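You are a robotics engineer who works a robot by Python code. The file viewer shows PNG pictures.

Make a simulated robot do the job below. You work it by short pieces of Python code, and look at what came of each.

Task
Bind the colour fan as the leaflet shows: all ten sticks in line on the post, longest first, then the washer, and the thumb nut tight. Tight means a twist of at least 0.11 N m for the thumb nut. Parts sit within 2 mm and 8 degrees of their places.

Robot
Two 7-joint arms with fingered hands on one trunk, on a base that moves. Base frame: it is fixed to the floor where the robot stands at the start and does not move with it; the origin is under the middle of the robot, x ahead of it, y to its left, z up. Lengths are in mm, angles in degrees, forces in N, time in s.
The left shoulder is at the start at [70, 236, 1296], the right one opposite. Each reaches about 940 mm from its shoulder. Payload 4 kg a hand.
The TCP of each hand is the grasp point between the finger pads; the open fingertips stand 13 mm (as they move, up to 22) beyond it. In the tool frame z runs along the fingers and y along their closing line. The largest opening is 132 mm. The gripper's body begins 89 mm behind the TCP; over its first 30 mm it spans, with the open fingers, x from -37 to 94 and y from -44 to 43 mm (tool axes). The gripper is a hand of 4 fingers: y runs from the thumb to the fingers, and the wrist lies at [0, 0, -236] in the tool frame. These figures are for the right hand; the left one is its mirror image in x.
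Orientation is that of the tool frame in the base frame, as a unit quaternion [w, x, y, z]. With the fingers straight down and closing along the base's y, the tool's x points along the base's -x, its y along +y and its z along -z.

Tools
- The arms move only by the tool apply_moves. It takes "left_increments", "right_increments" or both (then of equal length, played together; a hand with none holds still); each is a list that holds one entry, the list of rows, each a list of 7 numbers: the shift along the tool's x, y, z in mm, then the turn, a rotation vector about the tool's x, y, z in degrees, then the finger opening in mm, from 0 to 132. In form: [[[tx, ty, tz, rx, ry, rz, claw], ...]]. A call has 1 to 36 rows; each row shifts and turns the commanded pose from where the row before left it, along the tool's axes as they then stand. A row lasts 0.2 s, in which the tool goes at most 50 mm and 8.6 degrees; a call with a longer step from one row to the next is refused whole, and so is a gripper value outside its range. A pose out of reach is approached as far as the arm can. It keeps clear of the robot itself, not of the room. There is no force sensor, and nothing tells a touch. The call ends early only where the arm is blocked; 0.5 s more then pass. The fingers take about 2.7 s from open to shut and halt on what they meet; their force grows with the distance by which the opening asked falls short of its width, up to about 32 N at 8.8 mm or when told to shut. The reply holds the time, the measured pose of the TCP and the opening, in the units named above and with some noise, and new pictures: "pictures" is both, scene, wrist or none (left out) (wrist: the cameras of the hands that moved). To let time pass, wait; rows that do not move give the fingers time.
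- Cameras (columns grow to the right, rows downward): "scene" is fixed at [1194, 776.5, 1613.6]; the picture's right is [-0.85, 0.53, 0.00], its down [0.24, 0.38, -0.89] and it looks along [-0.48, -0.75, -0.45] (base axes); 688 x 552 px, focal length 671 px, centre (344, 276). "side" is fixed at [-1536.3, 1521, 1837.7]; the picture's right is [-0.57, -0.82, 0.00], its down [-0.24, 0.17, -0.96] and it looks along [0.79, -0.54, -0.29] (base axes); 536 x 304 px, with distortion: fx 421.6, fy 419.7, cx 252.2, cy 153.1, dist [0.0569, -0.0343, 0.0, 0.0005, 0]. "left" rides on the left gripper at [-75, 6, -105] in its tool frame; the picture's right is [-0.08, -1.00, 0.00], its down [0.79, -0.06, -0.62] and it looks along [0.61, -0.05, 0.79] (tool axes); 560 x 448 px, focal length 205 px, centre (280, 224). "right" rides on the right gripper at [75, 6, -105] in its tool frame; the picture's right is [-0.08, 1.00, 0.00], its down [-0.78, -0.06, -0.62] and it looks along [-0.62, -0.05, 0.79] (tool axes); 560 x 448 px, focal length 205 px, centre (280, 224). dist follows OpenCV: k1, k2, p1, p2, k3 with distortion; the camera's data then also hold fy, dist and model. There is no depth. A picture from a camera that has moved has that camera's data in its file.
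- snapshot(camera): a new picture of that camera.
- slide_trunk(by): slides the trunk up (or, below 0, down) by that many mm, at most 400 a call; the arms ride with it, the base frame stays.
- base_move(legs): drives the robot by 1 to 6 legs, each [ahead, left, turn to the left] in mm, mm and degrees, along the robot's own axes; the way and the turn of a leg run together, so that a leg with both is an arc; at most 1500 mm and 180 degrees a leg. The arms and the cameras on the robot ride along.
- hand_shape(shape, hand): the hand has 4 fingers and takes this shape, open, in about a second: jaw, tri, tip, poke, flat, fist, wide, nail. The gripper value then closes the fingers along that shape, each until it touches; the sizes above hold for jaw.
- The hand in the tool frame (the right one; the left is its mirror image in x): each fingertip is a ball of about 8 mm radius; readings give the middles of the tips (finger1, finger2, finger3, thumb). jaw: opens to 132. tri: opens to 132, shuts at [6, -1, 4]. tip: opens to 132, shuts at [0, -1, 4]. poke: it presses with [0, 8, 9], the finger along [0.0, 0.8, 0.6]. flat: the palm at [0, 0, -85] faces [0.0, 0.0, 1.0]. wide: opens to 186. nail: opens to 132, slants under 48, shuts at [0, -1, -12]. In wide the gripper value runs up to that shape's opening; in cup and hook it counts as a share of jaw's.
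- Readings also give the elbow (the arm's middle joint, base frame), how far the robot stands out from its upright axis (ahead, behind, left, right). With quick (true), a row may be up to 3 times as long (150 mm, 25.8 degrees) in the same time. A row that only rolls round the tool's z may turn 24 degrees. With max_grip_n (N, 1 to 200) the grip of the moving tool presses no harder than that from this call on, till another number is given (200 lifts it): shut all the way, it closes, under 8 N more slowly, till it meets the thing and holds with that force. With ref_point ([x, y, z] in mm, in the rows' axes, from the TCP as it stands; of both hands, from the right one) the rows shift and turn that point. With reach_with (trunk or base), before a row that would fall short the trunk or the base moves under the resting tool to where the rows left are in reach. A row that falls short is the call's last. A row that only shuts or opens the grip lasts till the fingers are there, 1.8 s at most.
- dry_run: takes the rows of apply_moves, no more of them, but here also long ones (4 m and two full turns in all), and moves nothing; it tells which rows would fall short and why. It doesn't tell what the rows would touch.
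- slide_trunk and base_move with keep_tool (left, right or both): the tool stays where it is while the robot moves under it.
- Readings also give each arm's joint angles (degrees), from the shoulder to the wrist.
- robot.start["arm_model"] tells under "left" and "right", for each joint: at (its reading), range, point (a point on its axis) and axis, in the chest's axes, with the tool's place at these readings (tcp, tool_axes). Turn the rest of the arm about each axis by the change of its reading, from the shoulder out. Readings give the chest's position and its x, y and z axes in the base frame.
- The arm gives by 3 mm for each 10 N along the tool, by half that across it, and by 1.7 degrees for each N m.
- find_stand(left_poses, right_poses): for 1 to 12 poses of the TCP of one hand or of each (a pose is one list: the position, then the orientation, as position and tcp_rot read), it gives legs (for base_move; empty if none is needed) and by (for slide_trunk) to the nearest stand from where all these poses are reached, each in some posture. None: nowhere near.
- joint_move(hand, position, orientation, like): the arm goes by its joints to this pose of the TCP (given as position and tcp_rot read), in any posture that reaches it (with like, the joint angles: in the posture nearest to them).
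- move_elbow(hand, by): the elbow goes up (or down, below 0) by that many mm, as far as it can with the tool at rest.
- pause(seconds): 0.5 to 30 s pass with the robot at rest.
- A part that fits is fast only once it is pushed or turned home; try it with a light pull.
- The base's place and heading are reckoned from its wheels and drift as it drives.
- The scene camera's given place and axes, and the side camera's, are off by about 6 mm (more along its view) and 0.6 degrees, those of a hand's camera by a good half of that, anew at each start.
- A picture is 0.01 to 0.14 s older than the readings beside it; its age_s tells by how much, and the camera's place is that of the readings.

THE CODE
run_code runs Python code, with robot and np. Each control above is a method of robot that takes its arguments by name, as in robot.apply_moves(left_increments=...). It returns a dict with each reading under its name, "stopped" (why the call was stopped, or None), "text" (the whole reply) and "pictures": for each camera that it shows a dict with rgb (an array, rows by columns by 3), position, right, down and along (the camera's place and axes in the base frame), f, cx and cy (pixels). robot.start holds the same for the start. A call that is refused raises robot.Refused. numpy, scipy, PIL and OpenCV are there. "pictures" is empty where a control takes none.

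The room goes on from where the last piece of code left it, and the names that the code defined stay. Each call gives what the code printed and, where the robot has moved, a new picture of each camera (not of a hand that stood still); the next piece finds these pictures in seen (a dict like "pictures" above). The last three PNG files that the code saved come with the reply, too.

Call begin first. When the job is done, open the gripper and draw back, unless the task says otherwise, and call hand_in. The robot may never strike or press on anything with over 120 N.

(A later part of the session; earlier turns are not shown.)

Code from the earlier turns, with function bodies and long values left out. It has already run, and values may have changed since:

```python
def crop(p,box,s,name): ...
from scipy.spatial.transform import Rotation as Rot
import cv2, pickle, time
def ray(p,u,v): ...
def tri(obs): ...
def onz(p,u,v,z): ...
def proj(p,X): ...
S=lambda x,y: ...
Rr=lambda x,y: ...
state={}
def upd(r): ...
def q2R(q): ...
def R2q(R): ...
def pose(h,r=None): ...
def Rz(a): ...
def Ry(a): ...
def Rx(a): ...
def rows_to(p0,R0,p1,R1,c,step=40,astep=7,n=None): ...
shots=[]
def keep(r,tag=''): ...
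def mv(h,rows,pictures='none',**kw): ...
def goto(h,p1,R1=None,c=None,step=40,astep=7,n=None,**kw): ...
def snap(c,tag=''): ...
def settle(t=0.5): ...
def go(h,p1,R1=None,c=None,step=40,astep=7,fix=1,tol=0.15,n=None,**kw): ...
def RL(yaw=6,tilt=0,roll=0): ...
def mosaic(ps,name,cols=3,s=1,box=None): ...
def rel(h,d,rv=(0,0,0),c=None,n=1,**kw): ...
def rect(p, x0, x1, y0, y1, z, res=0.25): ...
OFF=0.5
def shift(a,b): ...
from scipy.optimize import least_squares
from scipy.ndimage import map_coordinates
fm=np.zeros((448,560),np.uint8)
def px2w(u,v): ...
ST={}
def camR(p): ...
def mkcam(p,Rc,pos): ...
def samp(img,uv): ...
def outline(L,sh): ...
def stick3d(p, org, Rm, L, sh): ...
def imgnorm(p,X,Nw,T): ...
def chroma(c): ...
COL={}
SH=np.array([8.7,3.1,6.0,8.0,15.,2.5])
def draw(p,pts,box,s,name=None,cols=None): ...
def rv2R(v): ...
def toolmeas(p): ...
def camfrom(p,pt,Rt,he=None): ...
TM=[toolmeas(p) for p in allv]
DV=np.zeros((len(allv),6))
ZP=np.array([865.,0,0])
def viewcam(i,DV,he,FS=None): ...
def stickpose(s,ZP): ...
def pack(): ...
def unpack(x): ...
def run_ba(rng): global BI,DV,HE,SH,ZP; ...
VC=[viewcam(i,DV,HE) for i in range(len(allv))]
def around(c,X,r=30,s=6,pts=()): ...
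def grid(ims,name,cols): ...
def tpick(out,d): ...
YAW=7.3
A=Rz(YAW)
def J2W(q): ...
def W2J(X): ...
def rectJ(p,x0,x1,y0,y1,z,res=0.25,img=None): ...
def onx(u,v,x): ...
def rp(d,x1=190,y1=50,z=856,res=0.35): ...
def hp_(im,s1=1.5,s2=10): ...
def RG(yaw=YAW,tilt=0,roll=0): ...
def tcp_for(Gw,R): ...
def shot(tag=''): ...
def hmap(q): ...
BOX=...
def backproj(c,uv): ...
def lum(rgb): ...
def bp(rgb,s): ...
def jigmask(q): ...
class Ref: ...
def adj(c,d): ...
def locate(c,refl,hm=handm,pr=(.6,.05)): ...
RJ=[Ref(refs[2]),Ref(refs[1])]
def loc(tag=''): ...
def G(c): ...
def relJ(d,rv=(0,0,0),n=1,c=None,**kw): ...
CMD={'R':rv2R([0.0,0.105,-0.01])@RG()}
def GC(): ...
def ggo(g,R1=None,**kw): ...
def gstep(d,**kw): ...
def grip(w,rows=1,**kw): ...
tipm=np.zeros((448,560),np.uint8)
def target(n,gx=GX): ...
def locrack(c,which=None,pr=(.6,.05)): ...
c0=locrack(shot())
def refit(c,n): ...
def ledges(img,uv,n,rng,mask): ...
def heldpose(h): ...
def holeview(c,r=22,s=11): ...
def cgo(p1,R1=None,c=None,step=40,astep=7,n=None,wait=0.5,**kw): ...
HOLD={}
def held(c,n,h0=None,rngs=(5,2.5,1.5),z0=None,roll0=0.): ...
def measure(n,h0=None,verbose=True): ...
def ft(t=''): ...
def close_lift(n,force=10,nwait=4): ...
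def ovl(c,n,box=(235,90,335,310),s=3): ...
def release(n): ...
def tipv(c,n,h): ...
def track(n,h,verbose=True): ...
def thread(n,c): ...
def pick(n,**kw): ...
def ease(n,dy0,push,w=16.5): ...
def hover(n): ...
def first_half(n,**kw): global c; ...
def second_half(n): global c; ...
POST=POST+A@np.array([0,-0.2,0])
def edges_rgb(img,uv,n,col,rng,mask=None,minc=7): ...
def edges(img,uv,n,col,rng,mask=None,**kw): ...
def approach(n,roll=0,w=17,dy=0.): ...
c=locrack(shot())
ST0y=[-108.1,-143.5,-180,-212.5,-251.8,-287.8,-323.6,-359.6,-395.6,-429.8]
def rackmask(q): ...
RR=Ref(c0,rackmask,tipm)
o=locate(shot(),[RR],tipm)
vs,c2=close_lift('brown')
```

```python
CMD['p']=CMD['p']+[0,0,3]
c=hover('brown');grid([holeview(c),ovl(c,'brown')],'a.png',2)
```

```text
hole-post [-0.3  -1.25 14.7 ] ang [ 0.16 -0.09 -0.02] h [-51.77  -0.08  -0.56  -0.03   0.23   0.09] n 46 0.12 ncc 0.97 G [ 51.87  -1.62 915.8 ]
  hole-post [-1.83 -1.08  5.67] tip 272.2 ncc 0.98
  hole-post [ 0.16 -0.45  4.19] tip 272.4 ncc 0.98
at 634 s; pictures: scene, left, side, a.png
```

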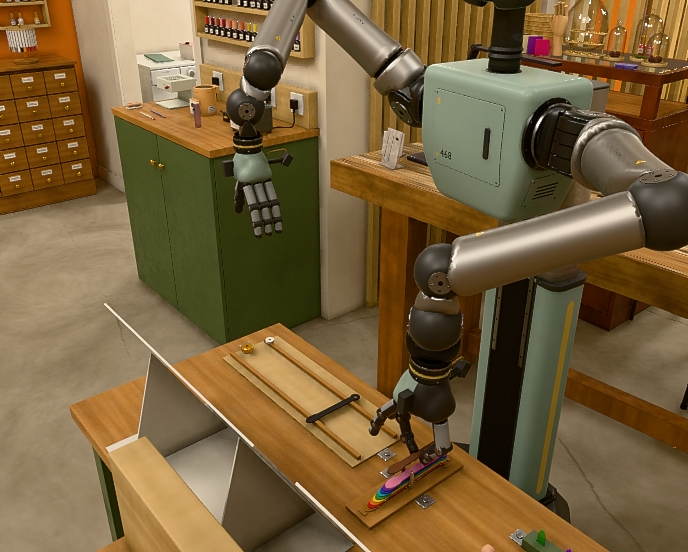

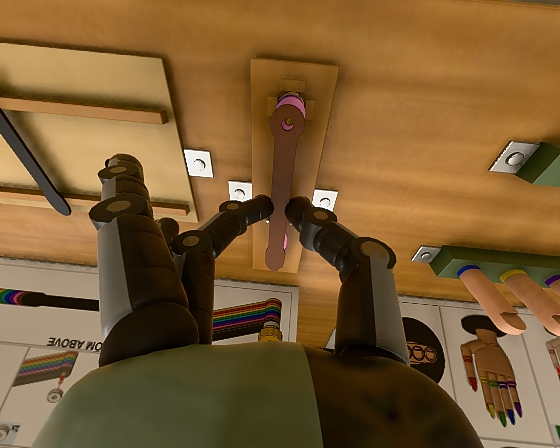

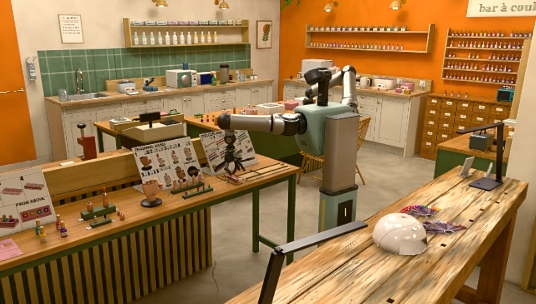

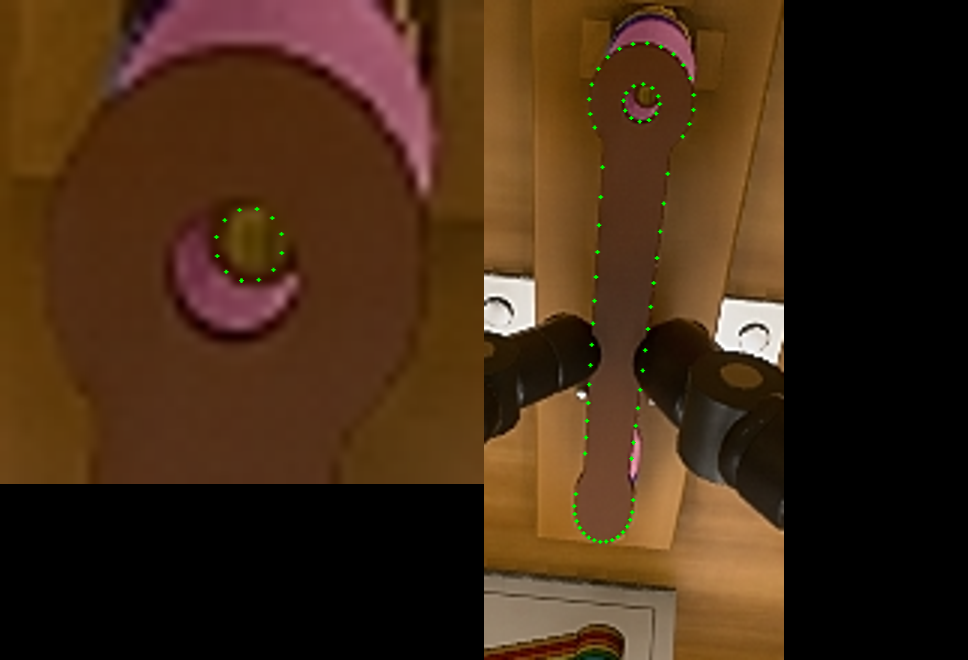

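```python
POST=POST+A@np.array([-0.3,0.15,0]);PJ=W2J(POST)
if second_half('brown'):
    print('G-GC',G(c)-GC())
    c=approach('black',w=17.5);print(G(c)-GC());draw(c,[proj(c,stick3d(c,*stickpose(ST['black'],ZP),ST['black'][3],SH)[0])],(130,80,370,320),3,'a.png')
```

```text
hole-post [ 0.93 -0.33  1.16] tip 270.9 ncc 0.98
  hole-post [ 0.26  0.16 -0.76] tip 271.3 ncc 0.97
  hole-post [-0.12  0.33 -3.25] tip 271.9 ncc 0.97
  hole-post [ 0.35 -0.64 -6.76] tip 270.9 ncc 0.97
  hole-post [  0.91   0.56 -10.29] tip 270.2 ncc 0.96
  hole-post [  0.12   0.7  -13.76] tip 271.3 ncc 0.96
  hole-post [ -0.26   0.77 -17.08] tip 269.7 ncc 0.95
G-GC [-0.28 -1.36  2.66]
black G-GC [-0.55 -1.01  1.64] [ 0.47  0.19 -0.04  0.   -0.   -0.  ] 50 0.14 w 17.5
 at [ 0.18 -0.62 11.38] [ 0.33 -1.   -0.79] 50
 at [-0.36 -0.48  4.28] [-0.18  0.27 -0.1 ] 49
 at [-1.21 -0.07  0.81] [-0.   -0.21  0.13] 49
 at [-0.95  0.1   0.72] [ 0.37  0.59 -0.11] 50
[-1.68 -2.06  2.67]
at 659 s; pictures: scene, left, side, b.png, a.png
```

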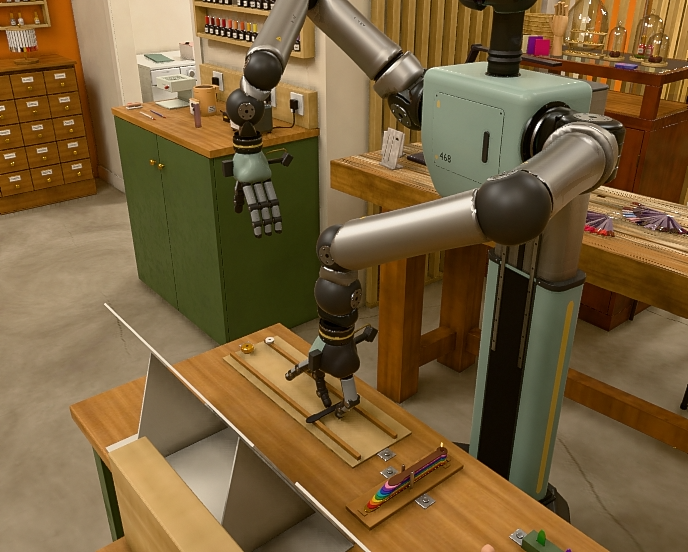

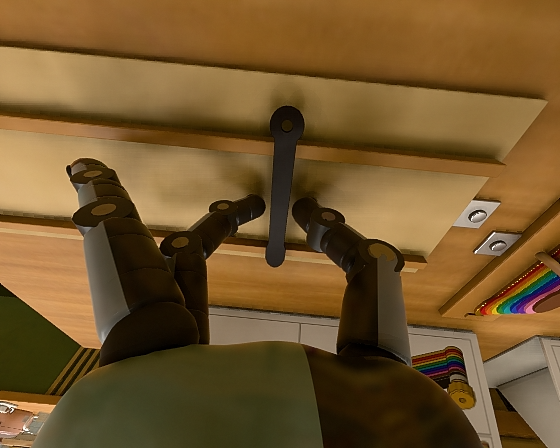

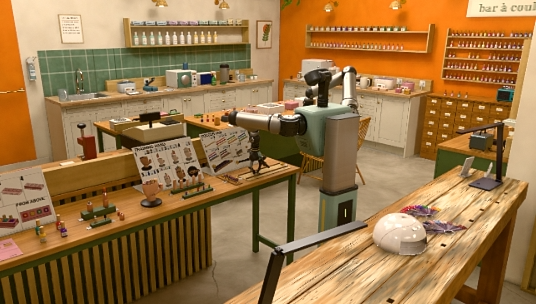

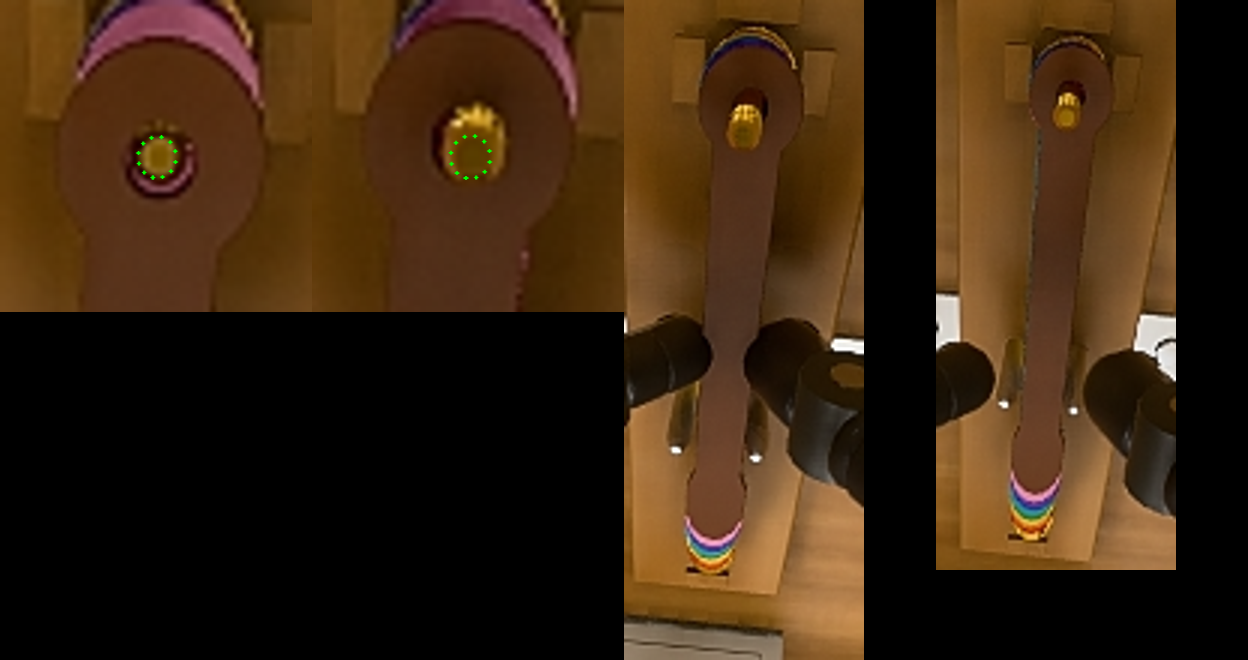

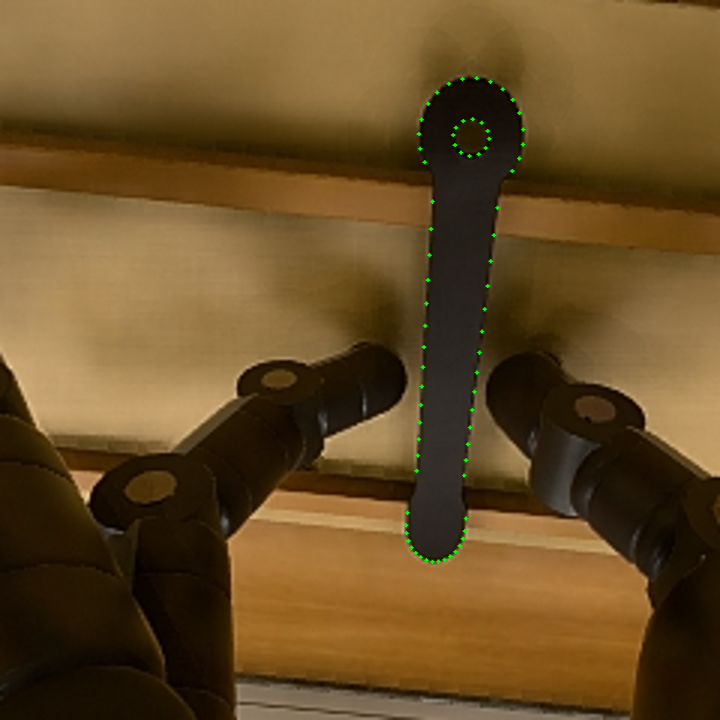

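```python
vs,c2=close_lift('black');h=HOLD['h']
if abs(h[3])<4 and abs(h[4])<5:
    c=hover('black');grid([vs[1],holeview(c),ovl(c,'black')],'a.png',3)
else: grid(vs,'a.png',2)
```

```text
took 3.1000000000000227 width 9.1 z0 0.75 [-51.08  -0.2   -0.09  -0.12   0.55   0.11] [-50.93  -0.18  -0.53   0.1    0.21  -0.01]
hole-post [-0.61 -0.37 13.18] ang [ 0.25 -0.32 -0.15] h [-51.03   0.23  -0.76   0.01   0.06  -0.04] n 46 0.12 ncc 0.98 G [ 50.51  -0.9  914.51]
  hole-post [-2.23 -0.1   8.  ] tip 267.3 ncc 0.97
  hole-post [ 0.15 -0.1   3.65] tip 267.5 ncc 0.98
at 673 s; pictures: scene, left, side
```

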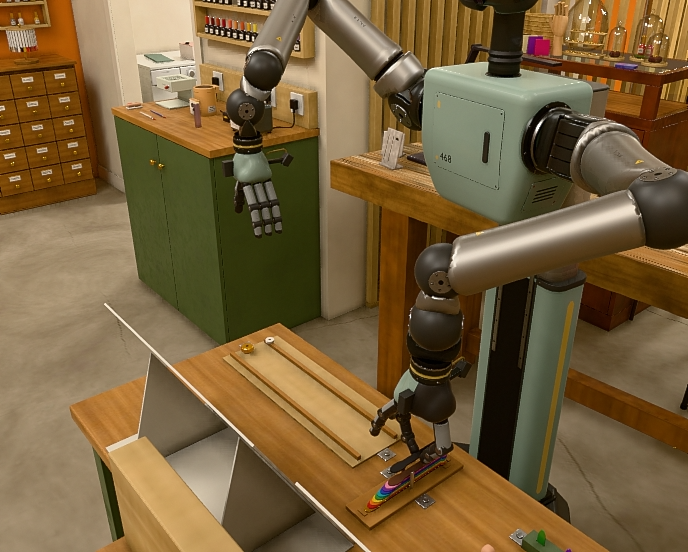

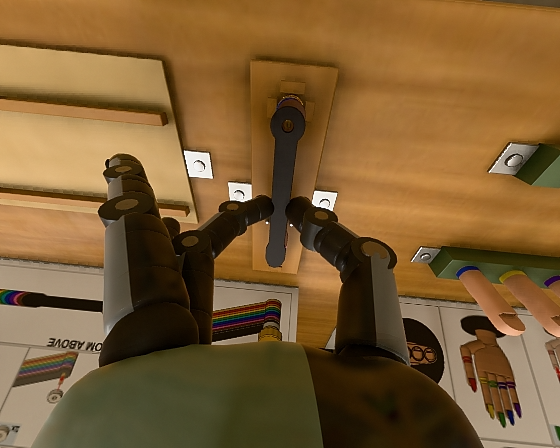

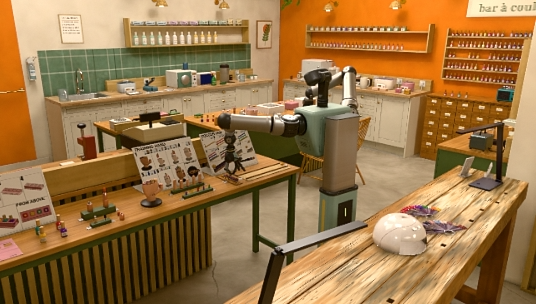

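```python
if second_half('black'):
    gstep([0,0,40],step=15)
    ggo([45,-35,925],RL(YAW+90,-35),step=30);side1=shot('side')
    print(state['left_joint angles'])
    draw(side1,[],(130,20,450,220),5,'a.png')
```

```text
hole-post [ 1.17 -1.06  2.13] tip 267.5 ncc 0.98
  hole-post [ 1.02  0.07 -1.57] tip 267.1 ncc 0.97
  hole-post [ 0.62  0.29 -4.12] tip 267.3 ncc 0.97
  hole-post [-0.23 -0.53 -7.87] tip 264.8 ncc 0.97
  hole-post [ -1.1   -0.26 -11.92] tip 264.4 ncc 0.96
  hole-post [ -0.82   0.63 -14.12] tip 266.5 ncc 0.96
[108.6, 16.2, -138.8, 99.4, -79.9, 7.2, 171.3]
at 690 s; pictures: scene, left, side, b.png, a.png
```

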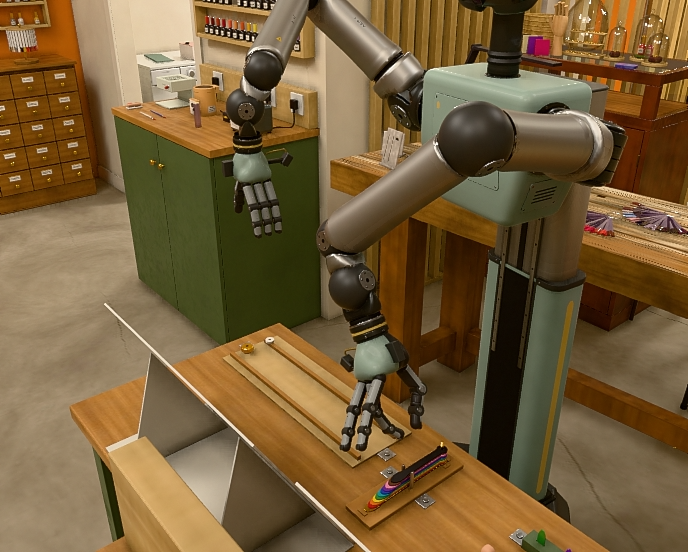

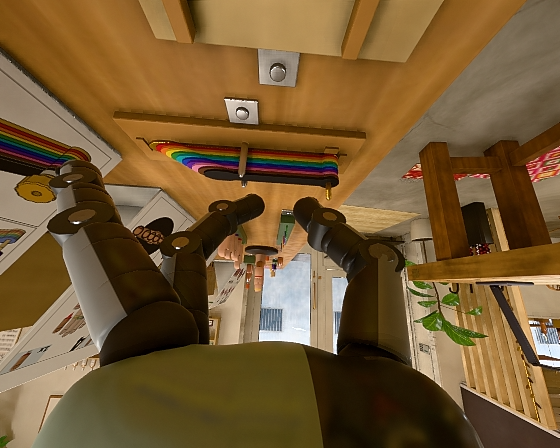

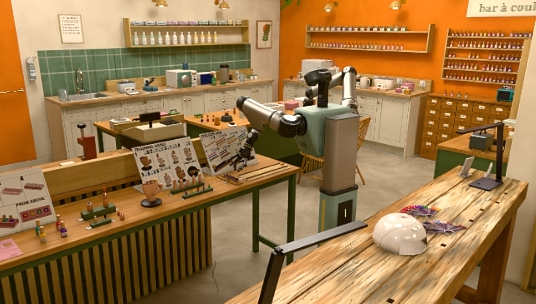

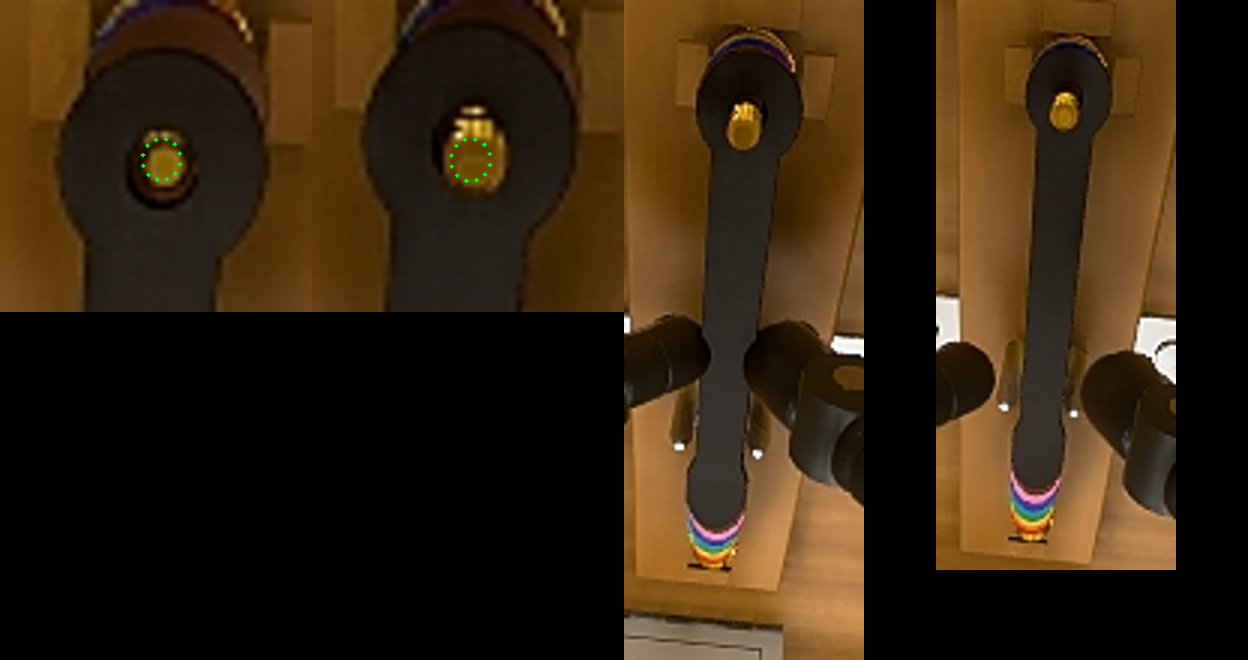

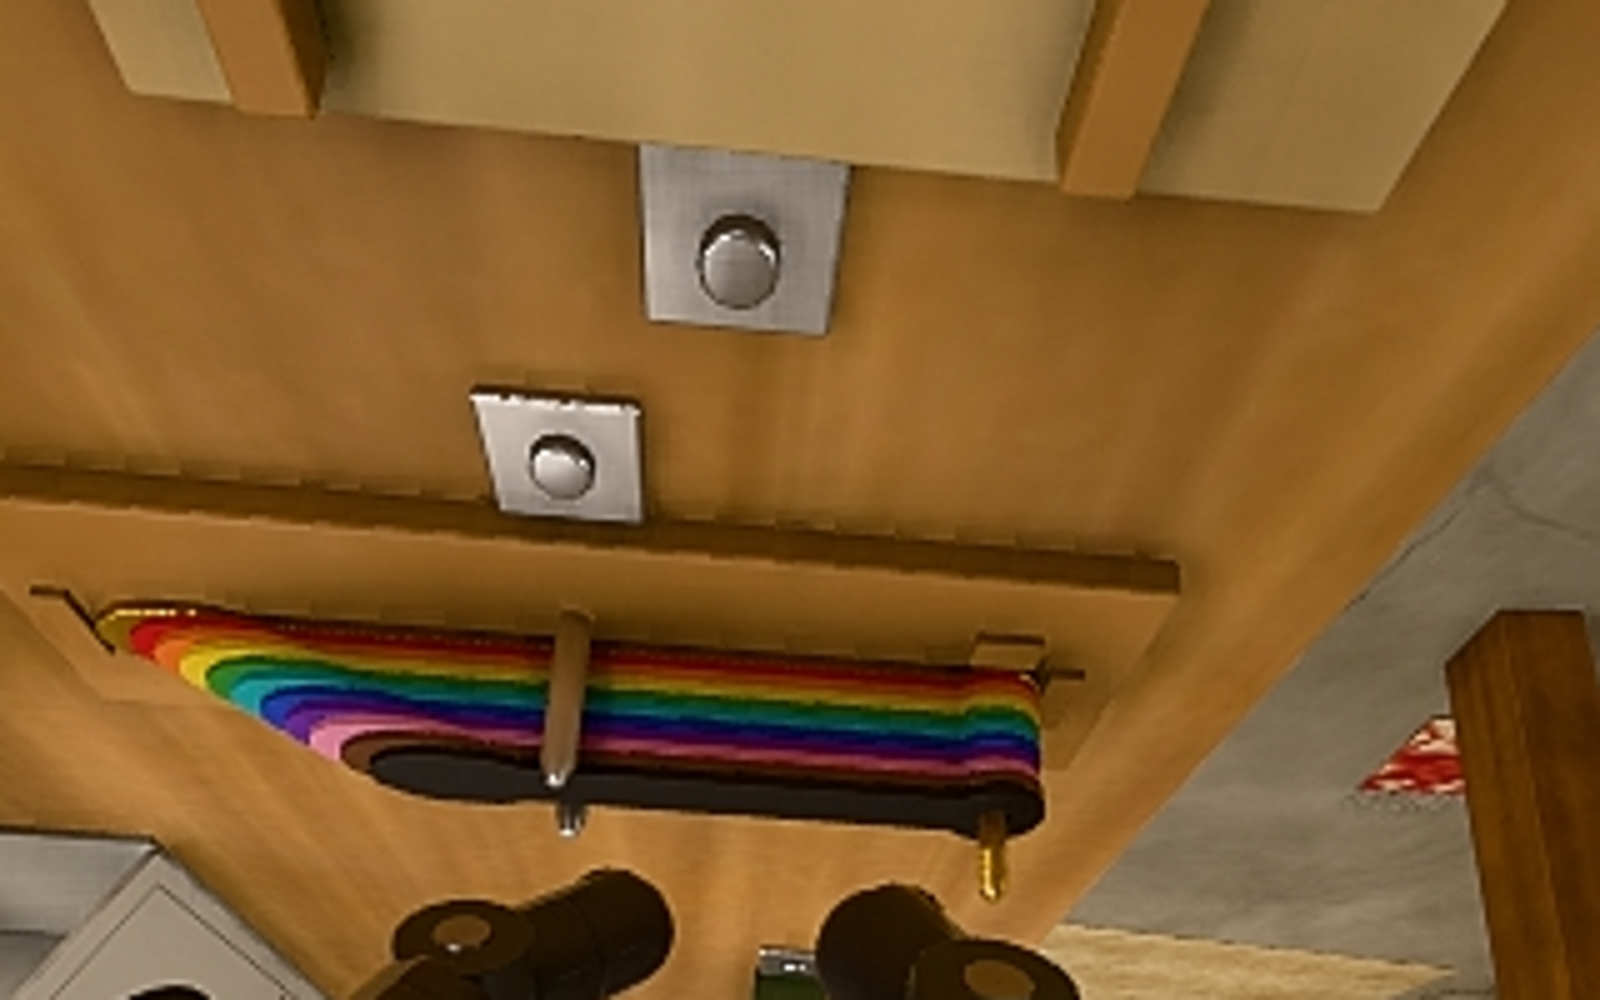

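```python
pk=lambda u,v:(side1,130+u/5,20+v/5)
def ony(c,u,v,y=0):
    o,d=ray(c,u,v);o=W2J(o);d=d@A;return o+d*(y-o[1])/d[1]
print('post top',ony(*pk(991,895)),'hole top',ony(*pk(993,812)),'thread start',ony(*pk(992,846),-1.5))
gstep([0,0,30],step=15);ggo([50,-100,960],RG());ggo([60,-440,950],RG(),c=40)
wv=[]
for g,R in [([65,-473,905],RG()),([45,-473,905],RG(YAW,-25)),([50,-455,905],RG(YAW-70,-30)),([100,-475,915],RG(YAW,10))]:
    ggo(g,R,step=25);wv.append(shot('w'));print(G(wv[-1])-GC(),state['left_joint angles'])
mosaic(wv,'a.png',2,2.4,(120,0,460,260))
```

```text
post top [  0.13   0.   899.58] hole top [ -0.47   0.   883.29] thread start [  0.25  -1.5  890.84]
cgo: off by [-4.21 -5.24  2.55]
[-2.94 -2.74  0.94] [96.0, -14.1, -118.3, 57.5, -63.4, 20.6, 83.0]
[-3.28 -2.81  3.25] [98.5, -12.7, -117.0, 83.6, -64.7, -14.2, 103.6]
[-1.63  0.09  2.84] [99.5, 10.7, -124.6, 94.6, -27.4, -1.3, 20.9]
cgo: off by [-6.13 -1.09  1.11]
[-6.64  0.22  1.14] [100.0, -22.9, -145.5, 43.9, -40.3, 54.6, 91.2]
at 709 s; pictures: scene, left, side, a.png
```

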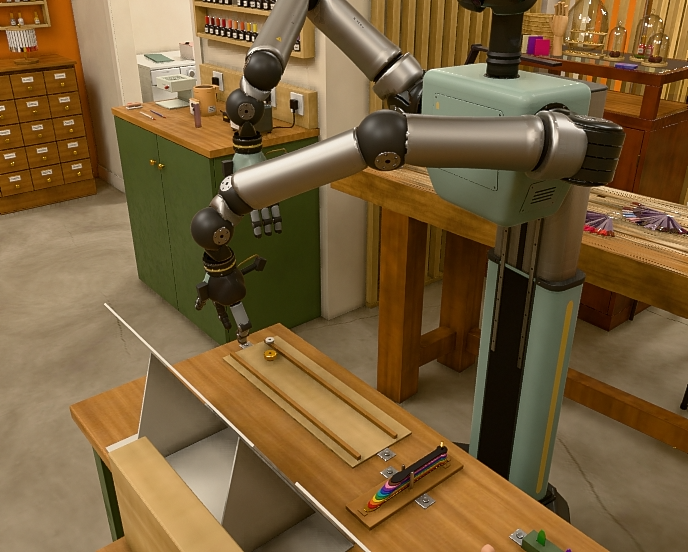

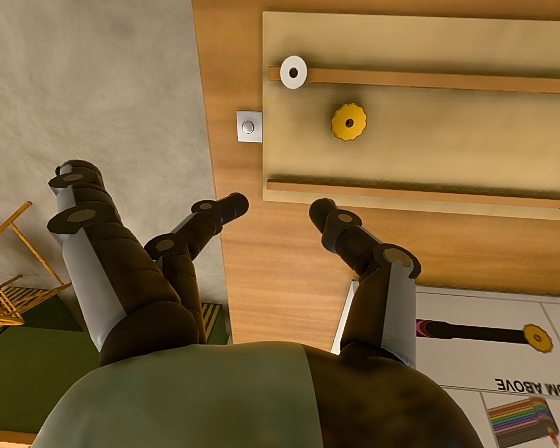

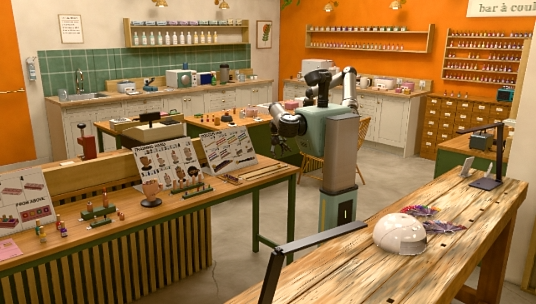

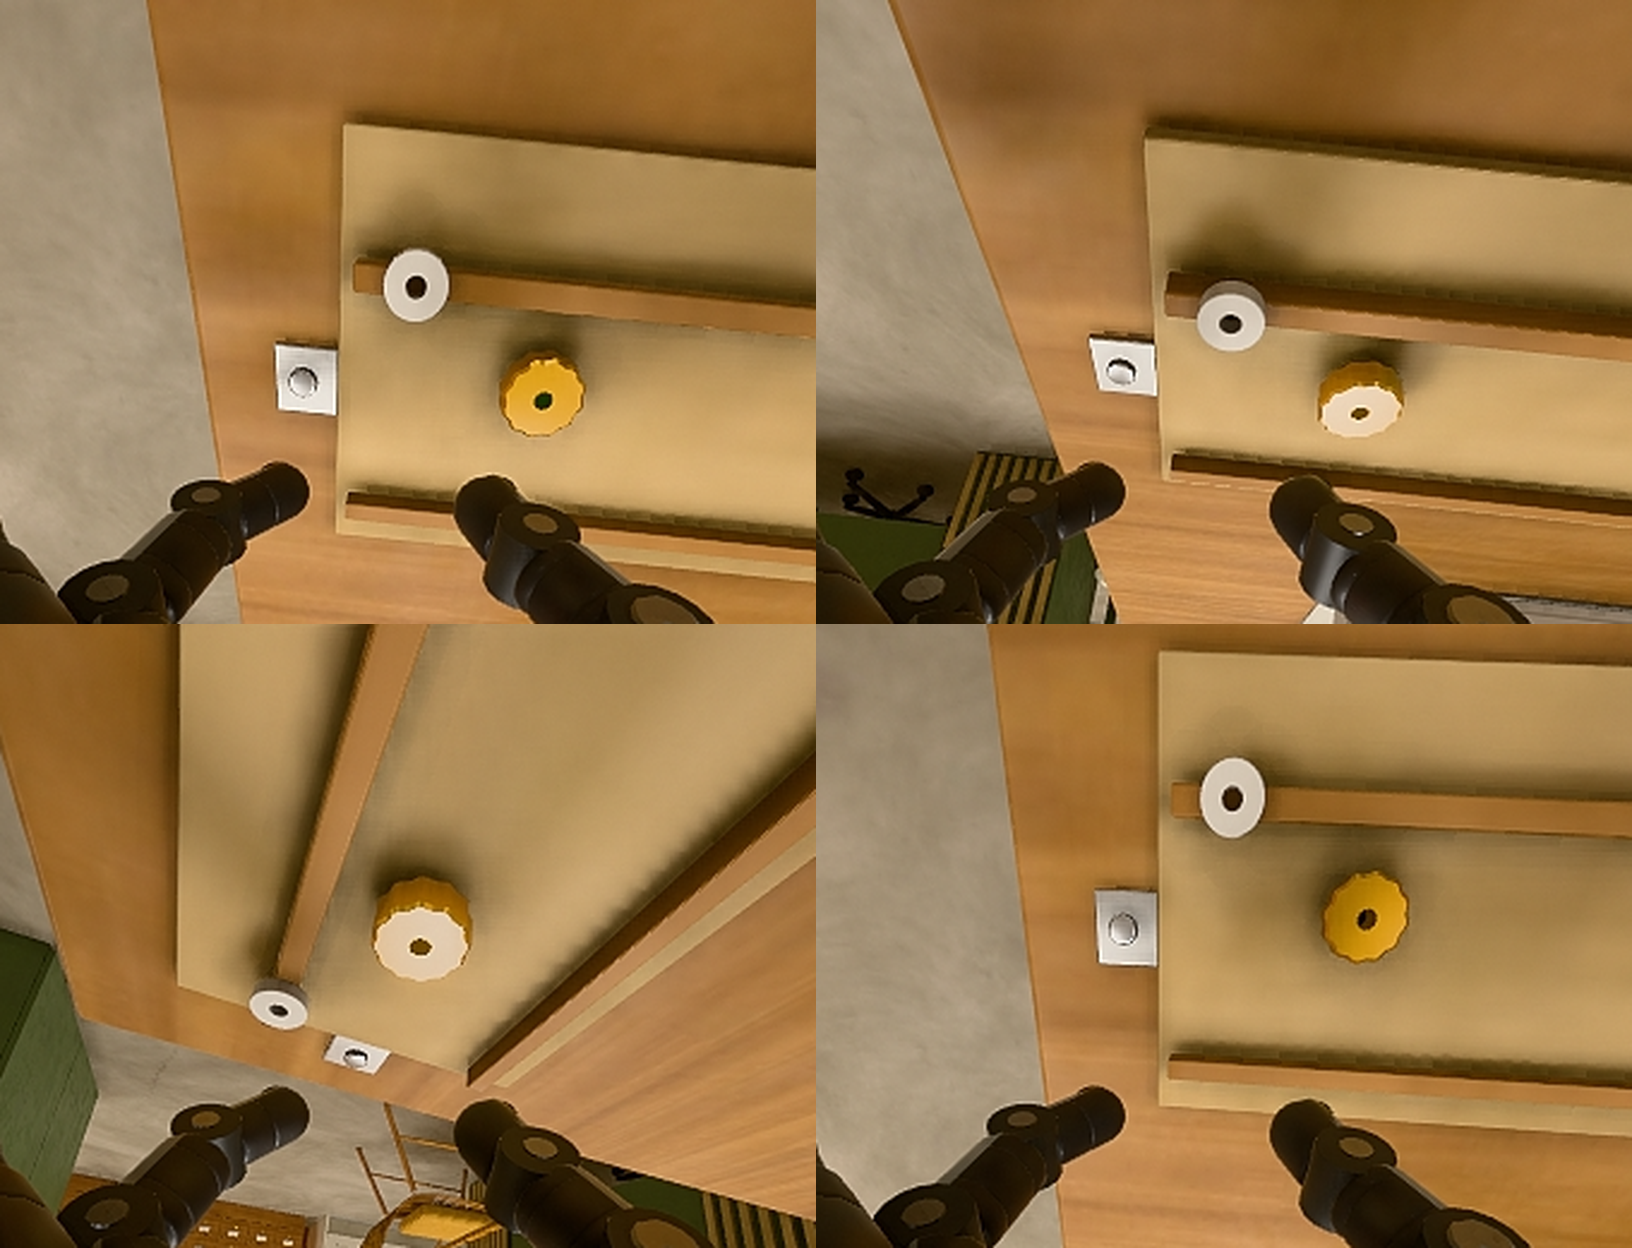

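```python
def tw(d):
    X,e=tri([(wv[i],120+u/2.4,v/2.4) for i,(u,v) in enumerate(d)]);return W2J(X),e
WA,e=tw([(416,286),(414,323),(279,386),(416,174)]);print('washer',WA,e)
NU,e=tw([(542,400),(544,412),(420,322),(550,295)]);print('nut',NU,e)
print('corner',*tw([(344,124),(330,138),(178,361),(344,28)]))
circ=lambda Cj,R,dz=0,n=24:J2W(np.array([Cj+[R*np.cos(a),R*np.sin(a),dz] for a in np.linspace(0,2*np.pi,n,endpoint=False)]))
ims=[around(k,J2W(WA),25,8,[circ(WA,9),circ(WA,9,-4)])[0] for k in wv]+[around(k,J2W(NU),25,8,[circ(NU,13),circ(NU,13,-10)])[0] for k in wv]
grid(ims,'a.png',4)
```

```text
washer [  15.03 -472.34  868.76] [0.4, 0.1, 0.9, 0.8]
nut [  43.51 -428.98  868.56] [0.7, 0.4, 0.7, 0.8]
corner [ -18.2  -494.81  854.77] [0.6, 0.3, 0.8, 0.8]
at 709 s; pictures: a.png
```

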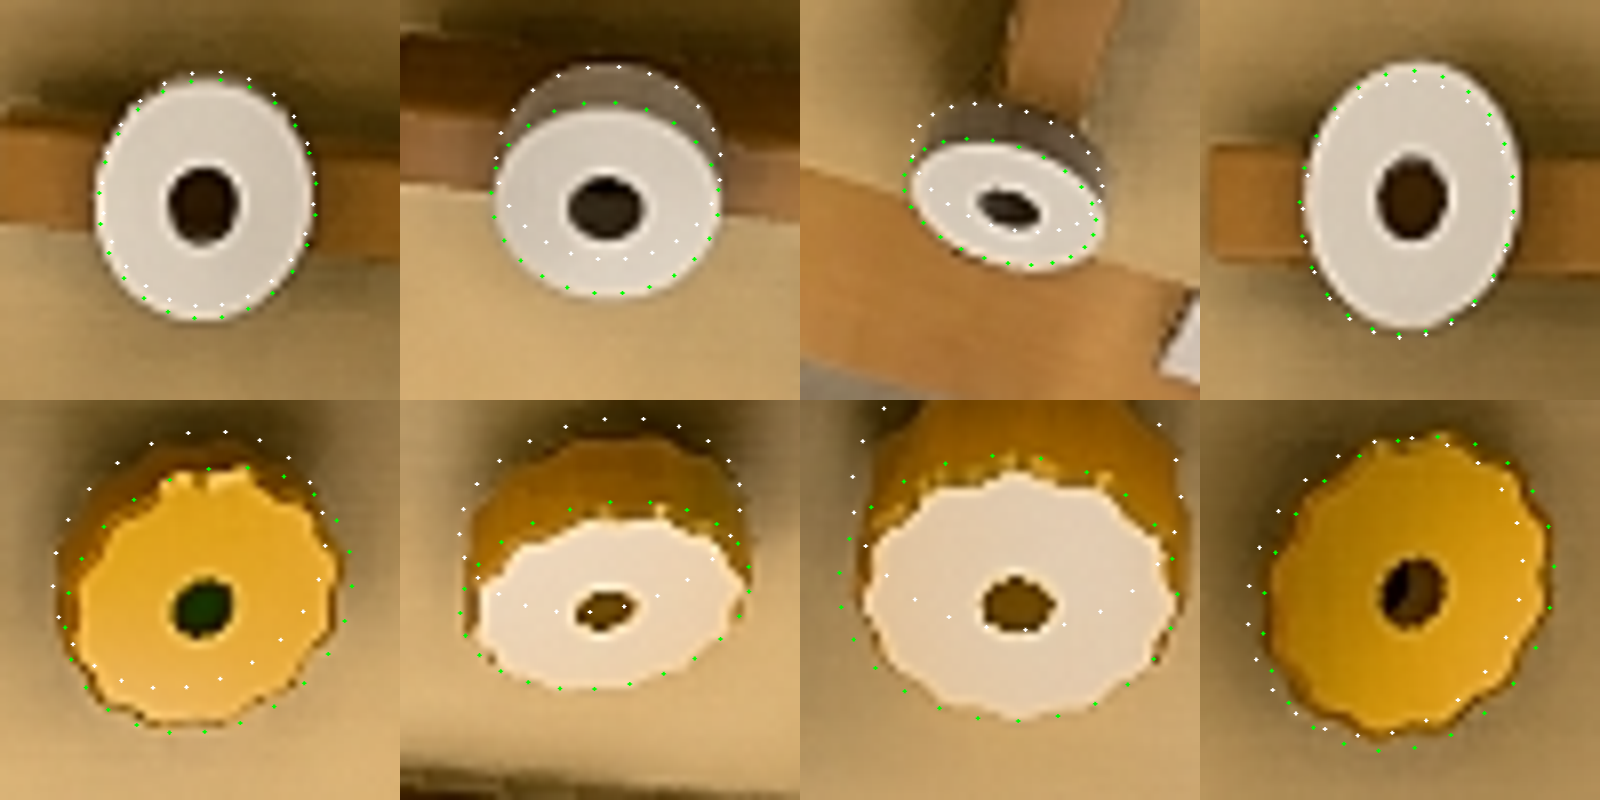

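```python
ggo([50,-440,945],RG(),step=15);ggo([20,-100,945],RG(),step=25,c=30);ggo([0,0,935],step=25)
c=shot();off=G(c)-GC();print(off);CMD['p']=CMD['p']+A@off*0.8
R13=[Ref(VC[11],hm=fm)]+RJ
VC[13]['pt']=TM[13][0]+DV[13,:3];VC[13]['Rt']=rv2R(DV[13,3:])@TM[13][1];R13.append(Ref(VC[13],hm=fm))
tipm2=cv2.dilate(tipm,np.ones((13,13),np.uint8));cv2.fillPoly(tipm2,[np.array([(215,180),(335,180),(335,340),(215,340)])],1)
wr=[]
for g in ([30,0,925],[0,0,922],[0,0,913]):
    ggo(g,step=8);k=shot('wref')
    for rr in R13:
        o=locate(k,[rr],tipm2);print(o['d'],round(o['ncc'],2),proj(o,POST))
    wr.append(locate(k,R13,tipm2));print(G(wr[-1])-GC())
grid([holeview(k,20,11) for k in wr],'a.png',3)
```

```text
cgo: off by [-7.69  2.73  1.15]
cgo: off by [ 9.37  6.5  -5.85]
cgo: off by [15.61  5.15 -9.65]
[15.89  3.15 -9.57]
[-0.11 -0.38  0.44 -0.01  0.   -0.06] 0.96 [284.58 147.33]
[-0.32 -0.25  0.71 -0.01 -0.   -0.03] 0.94 [284.39 147.47]
[-0.23 -0.31  0.62 -0.01  0.01 -0.03] 0.95 [284.49 147.4 ]
[-0.11 -0.29  0.32 -0.    0.   -0.02] 0.89 [284.47 147.37]
[ 2.37 -0.25 -0.86]
[-0.13 -0.72  0.13 -0.    0.   -0.  ] 0.91 [279.09 188.28]
[-0.15 -0.68  0.13 -0.01 -0.   -0.01] 0.89 [279.04 188.29]
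[-0.03 -0.73  0.09 -0.01  0.   -0.  ] 0.9 [279.12 188.19]
[-0.14 -0.69 -0.08 -0.   -0.   -0.01] 0.88 [279.02 188.43]
[3.02 2.27 0.01]
[-0.42 -0.01  0.07  0.    0.01 -0.01] 0.88 [277.61 195.28]
[-0.49  0.04  0.11  0.    0.   -0.02] 0.87 [277.53 195.31]
[-0.36  0.01  0.08  0.    0.   -0.01] 0.88 [277.6  195.19]
[-0.4   0.   -0.18  0.    0.   -0.02] 0.87 [277.56 195.43]
[2.21 2.5  0.51]
at 722 s; pictures: scene, left, side, a.png
```

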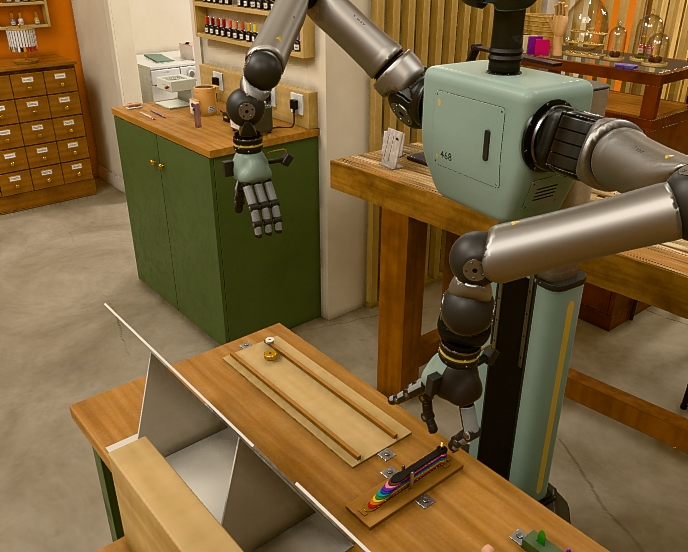

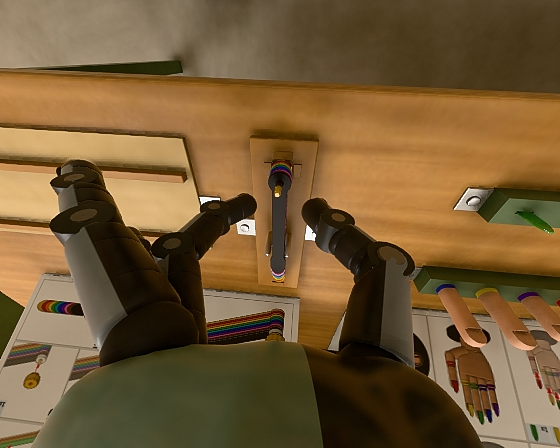

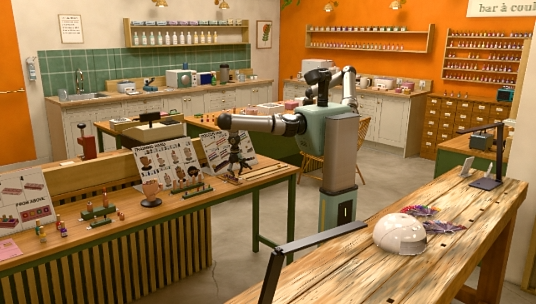

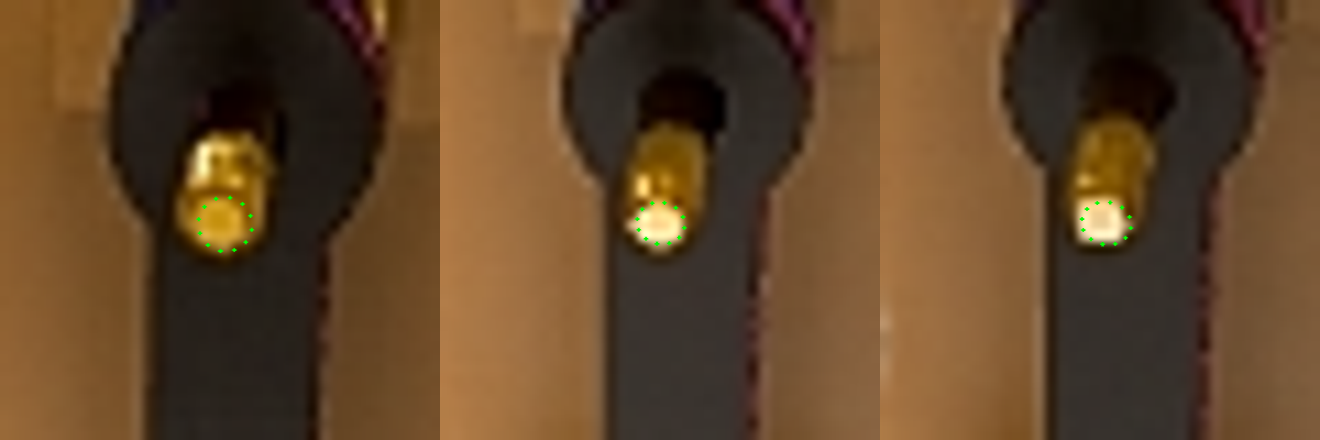

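```python
def rerr(c): return Rot.from_matrix(c['Rt']@CMD['R'].T).as_rotvec(degrees=True)@A
print(rerr(wr[-1]),rerr(wr[0]))
for k,R in zip(wv,[RG(),RG(YAW,-25),RG(YAW-70,-30),RG(YAW,10)]): print(Rot.from_matrix(k['Rt']@R.T).as_rotvec(degrees=True)@A)
print(Rot.from_matrix(side1['Rt']@RL(YAW+90,-35).T).as_rotvec(degrees=True)@A)
def sync(c):
    CMD['p']=c['pt'].copy();CMD['R']=c['Rt'].copy()
sync(wr[-1]);print(state['left_joint angles'],state['text'][-700:])
```

```text
[-1.19 -1.68 -2.69] [-1.22 -1.68 -2.68]
[ 0.11 -0.15 -0.06]
[-0.08 -0.34 -0.38]
[ 0.17 -0.33 -0.  ]
[-0.76 -1.59 -2.66]
[-0.09 -0.17 -0.46]
[106.8, 66.3, -124.0, 115.3, -65.6, -0.2, 51.4] taken
at 722 s; pictures: none, as the robot has not moved
```

```python
ggo([0,0,914],RG(),step=5);k=locate(shot('wref'),R13,tipm2);print(G(k)-GC(),rerr(k));wr.append(k)
def jigmask2(q):
    x,y=q[:,0],q[:,1]
    m=(x>-62)&(x<125)&(y>-200)&(y<130)
    m&=~((np.abs(y)<23)&(x>-19))
    return m
RW=[Ref(k,jigmask2,tipm2),Ref(wr[2],jigmask2,tipm2)]
v0=holeview(k,20,11)
gstep([0,0,30],step=12);ggo([15,-330,944],step=25);k=shot();print(G(k)-GC(),rerr(k))
ggo([15,-472,925],RG(YAW-90),step=20,astep=7,c=30);k=shot();print(G(k)-GC(),rerr(k),state['left_joint angles'])
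ggo([15,-472,895],step=10);k=shot();print(G(k)-GC(),rerr(k),state['left_joint angles'])
grid([v0,around(k,J2W(WA),40,6,[circ(WA,9),circ(WA,9,-4)])[0]],'a.png',2)
```

```text
[ 0.68 -0.17 -0.13] [ 0.07 -0.01 -0.18]
[-1.18 -1.37 -3.2 ] [ 0.1  -0.09 -0.16]
[ 1.99 -0.71 -2.4 ] [0.23 0.17 0.08] [101.2, -16.5, -122.9, 64.3, -60.9, 28.2, 1.7]
[ 2.71 -0.23 -1.76] [0.25 0.19 0.11] [97.6, -16.9, -122.8, 61.7, -61.6, 25.9, -0.2]
at 735 s; pictures: scene, left, side, a.png
```

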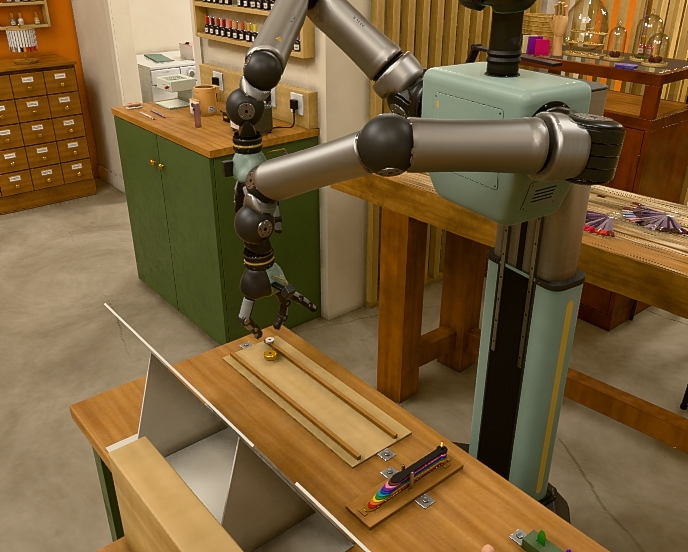

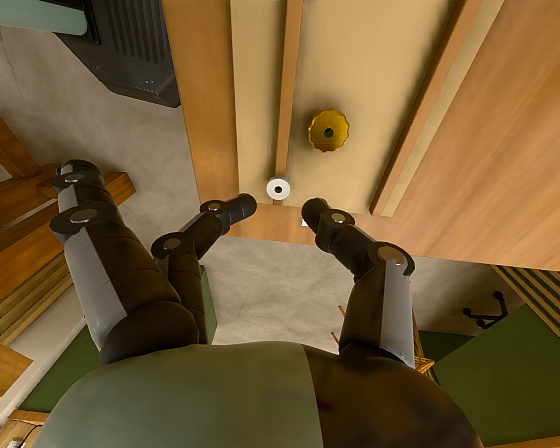

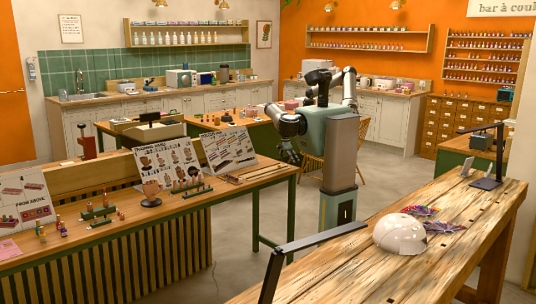

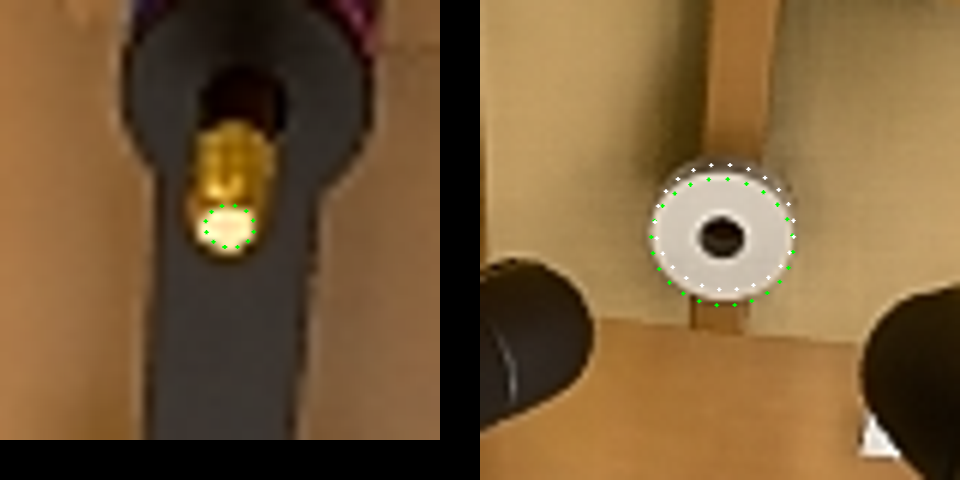

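```python
def ringedges(c,C,Rm,R,sign,rng,n=36,minc=25,ch=(.3,.59,.11)):
    a=np.linspace(0,2*np.pi,n,endpoint=False);D=np.c_[np.cos(a),np.sin(a)]@Rm[:,:2].T
    X=C+R*D;uv,nn=imgnorm(c,X,D,np.cross(Rm[:,2],D))
    g=c['rgb'].astype(np.float32)@np.array(ch,np.float32);ss=np.arange(-rng,rng+.01,0.1);pts=uv[:,None]+nn[:,None]*ss[None,:,None]
    f=lambda q:map_coordinates(g,[q[...,1]-OFF,q[...,0]-OFF],order=3,mode='nearest')
    Gd=sign*(f(pts+0.7*nn[:,None])-f(pts-0.7*nn[:,None]));k=Gd.argmax(1)
    ok=(Gd.max(1)>minc)&(k>0)&(k<len(ss)-1)
    return a[ok],(uv+nn*ss[k][:,None])[ok],nn[ok]
def ringfit(c,C0,Rm0,rings,zsig=0.3,tsig=0.5,rngs=(3,1.5,1.2),rsig=0.3):
    # rings: (radius, sign of the brightness step outward); returns centre, tilt, radii
    x=np.zeros(5+len(rings))
    def unp(x):return C0+Rm0@x[:3],Rm0@rv2R([x[3],x[4],0])
    for rng in rngs:
        C,Rm=unp(x);E=[ringedges(c,C,Rm,R+x[5+i],s,rng) for i,(R,s) in enumerate(rings)]
        def f(x):
            C,Rm=unp(x);r=[]
            for i,(a,o,nn) in enumerate(E):
                X=C+(rings[i][0]+x[5+i])*(np.c_[np.cos(a),np.sin(a)]@Rm[:,:2].T);r.append(((o-proj(c,X))*nn).sum(1)/0.2)
            return np.concatenate(r+[[x[2]/zsig],x[3:5]/tsig,x[5:]/rsig])
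        x=least_squares(f,x,loss='cauchy').x
    C,Rm=unp(x);return C,x[3:5],np.array([r[0] for r in rings])+x[5:],[len(e[0]) for e in E],E
def darkc(c,X,r=7):
    u,v=proj(c,X);g=cv2.GaussianBlur(c['rgb'].astype(np.float32).mean(-1),(0,0),1.5)-cv2.GaussianBlur(c['rgb'].astype(np.float32).mean(-1),(0,0),5)
    s=g[int(v)-r:int(v)+r+1,int(u)-r:int(u)+r+1];j,i=np.unravel_index(s.argmin(),s.shape);return int(u)-r+i+.5,int(v)-r+j+.5
ZW=868.3
def seewasher(k):
    C0=onz(k,*darkc(k,J2W(WA)),ZW);C,t,rad,n,E=ringfit(k,C0,A,[(9,-1),(3.1,1)],zsig=0.01)
    return W2J(C),rad,n
for kk in wv+[k]: print(*seewasher(kk))
def wstep(z,gain=1.0,step=3):
    global k
    w,rad,n=seewasher(k);e=np.r_[w[:2],z]-G(k);gstep(e*[gain,gain,1],step=step);k=shot();w,rad,n=seewasher(k);print('G-w',G(k)[:2]-w[:2],'z',G(k)[2],'GC',GC()[2],rad,n)
wstep(882);wstep(875);wstep(871)
draw(k,[],(200,130,360,270),6,'a.png');
```

```text
[  15.29 -472.67  868.3 ] [9.05 2.92] [36, 36]
[  15.91 -472.14  868.3 ] [9.   2.98] [36, 36]
[  15.92 -473.18  868.3 ] [9.1  2.79] [36, 36]
[  14.43 -471.9   868.3 ] [9.05 2.88] [36, 36]
[  14.91 -471.72  868.3 ] [8.98 2.86] [36, 36]
G-w [0.11 0.4 ] z 882.4363035248125 GC 883.7620519526369 [8.96 2.88] [36, 36]
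G-w [-0.39  1.07] z 874.8727216817884 GC 876.3257484278244 [9.02 2.88] [36, 36]
G-w [ 0.16 -0.15] z 871.1925619856016 GC 872.4530267460359 [9.05 2.91] [36, 36]
at 740 s; pictures: scene, left, side, a.png
```

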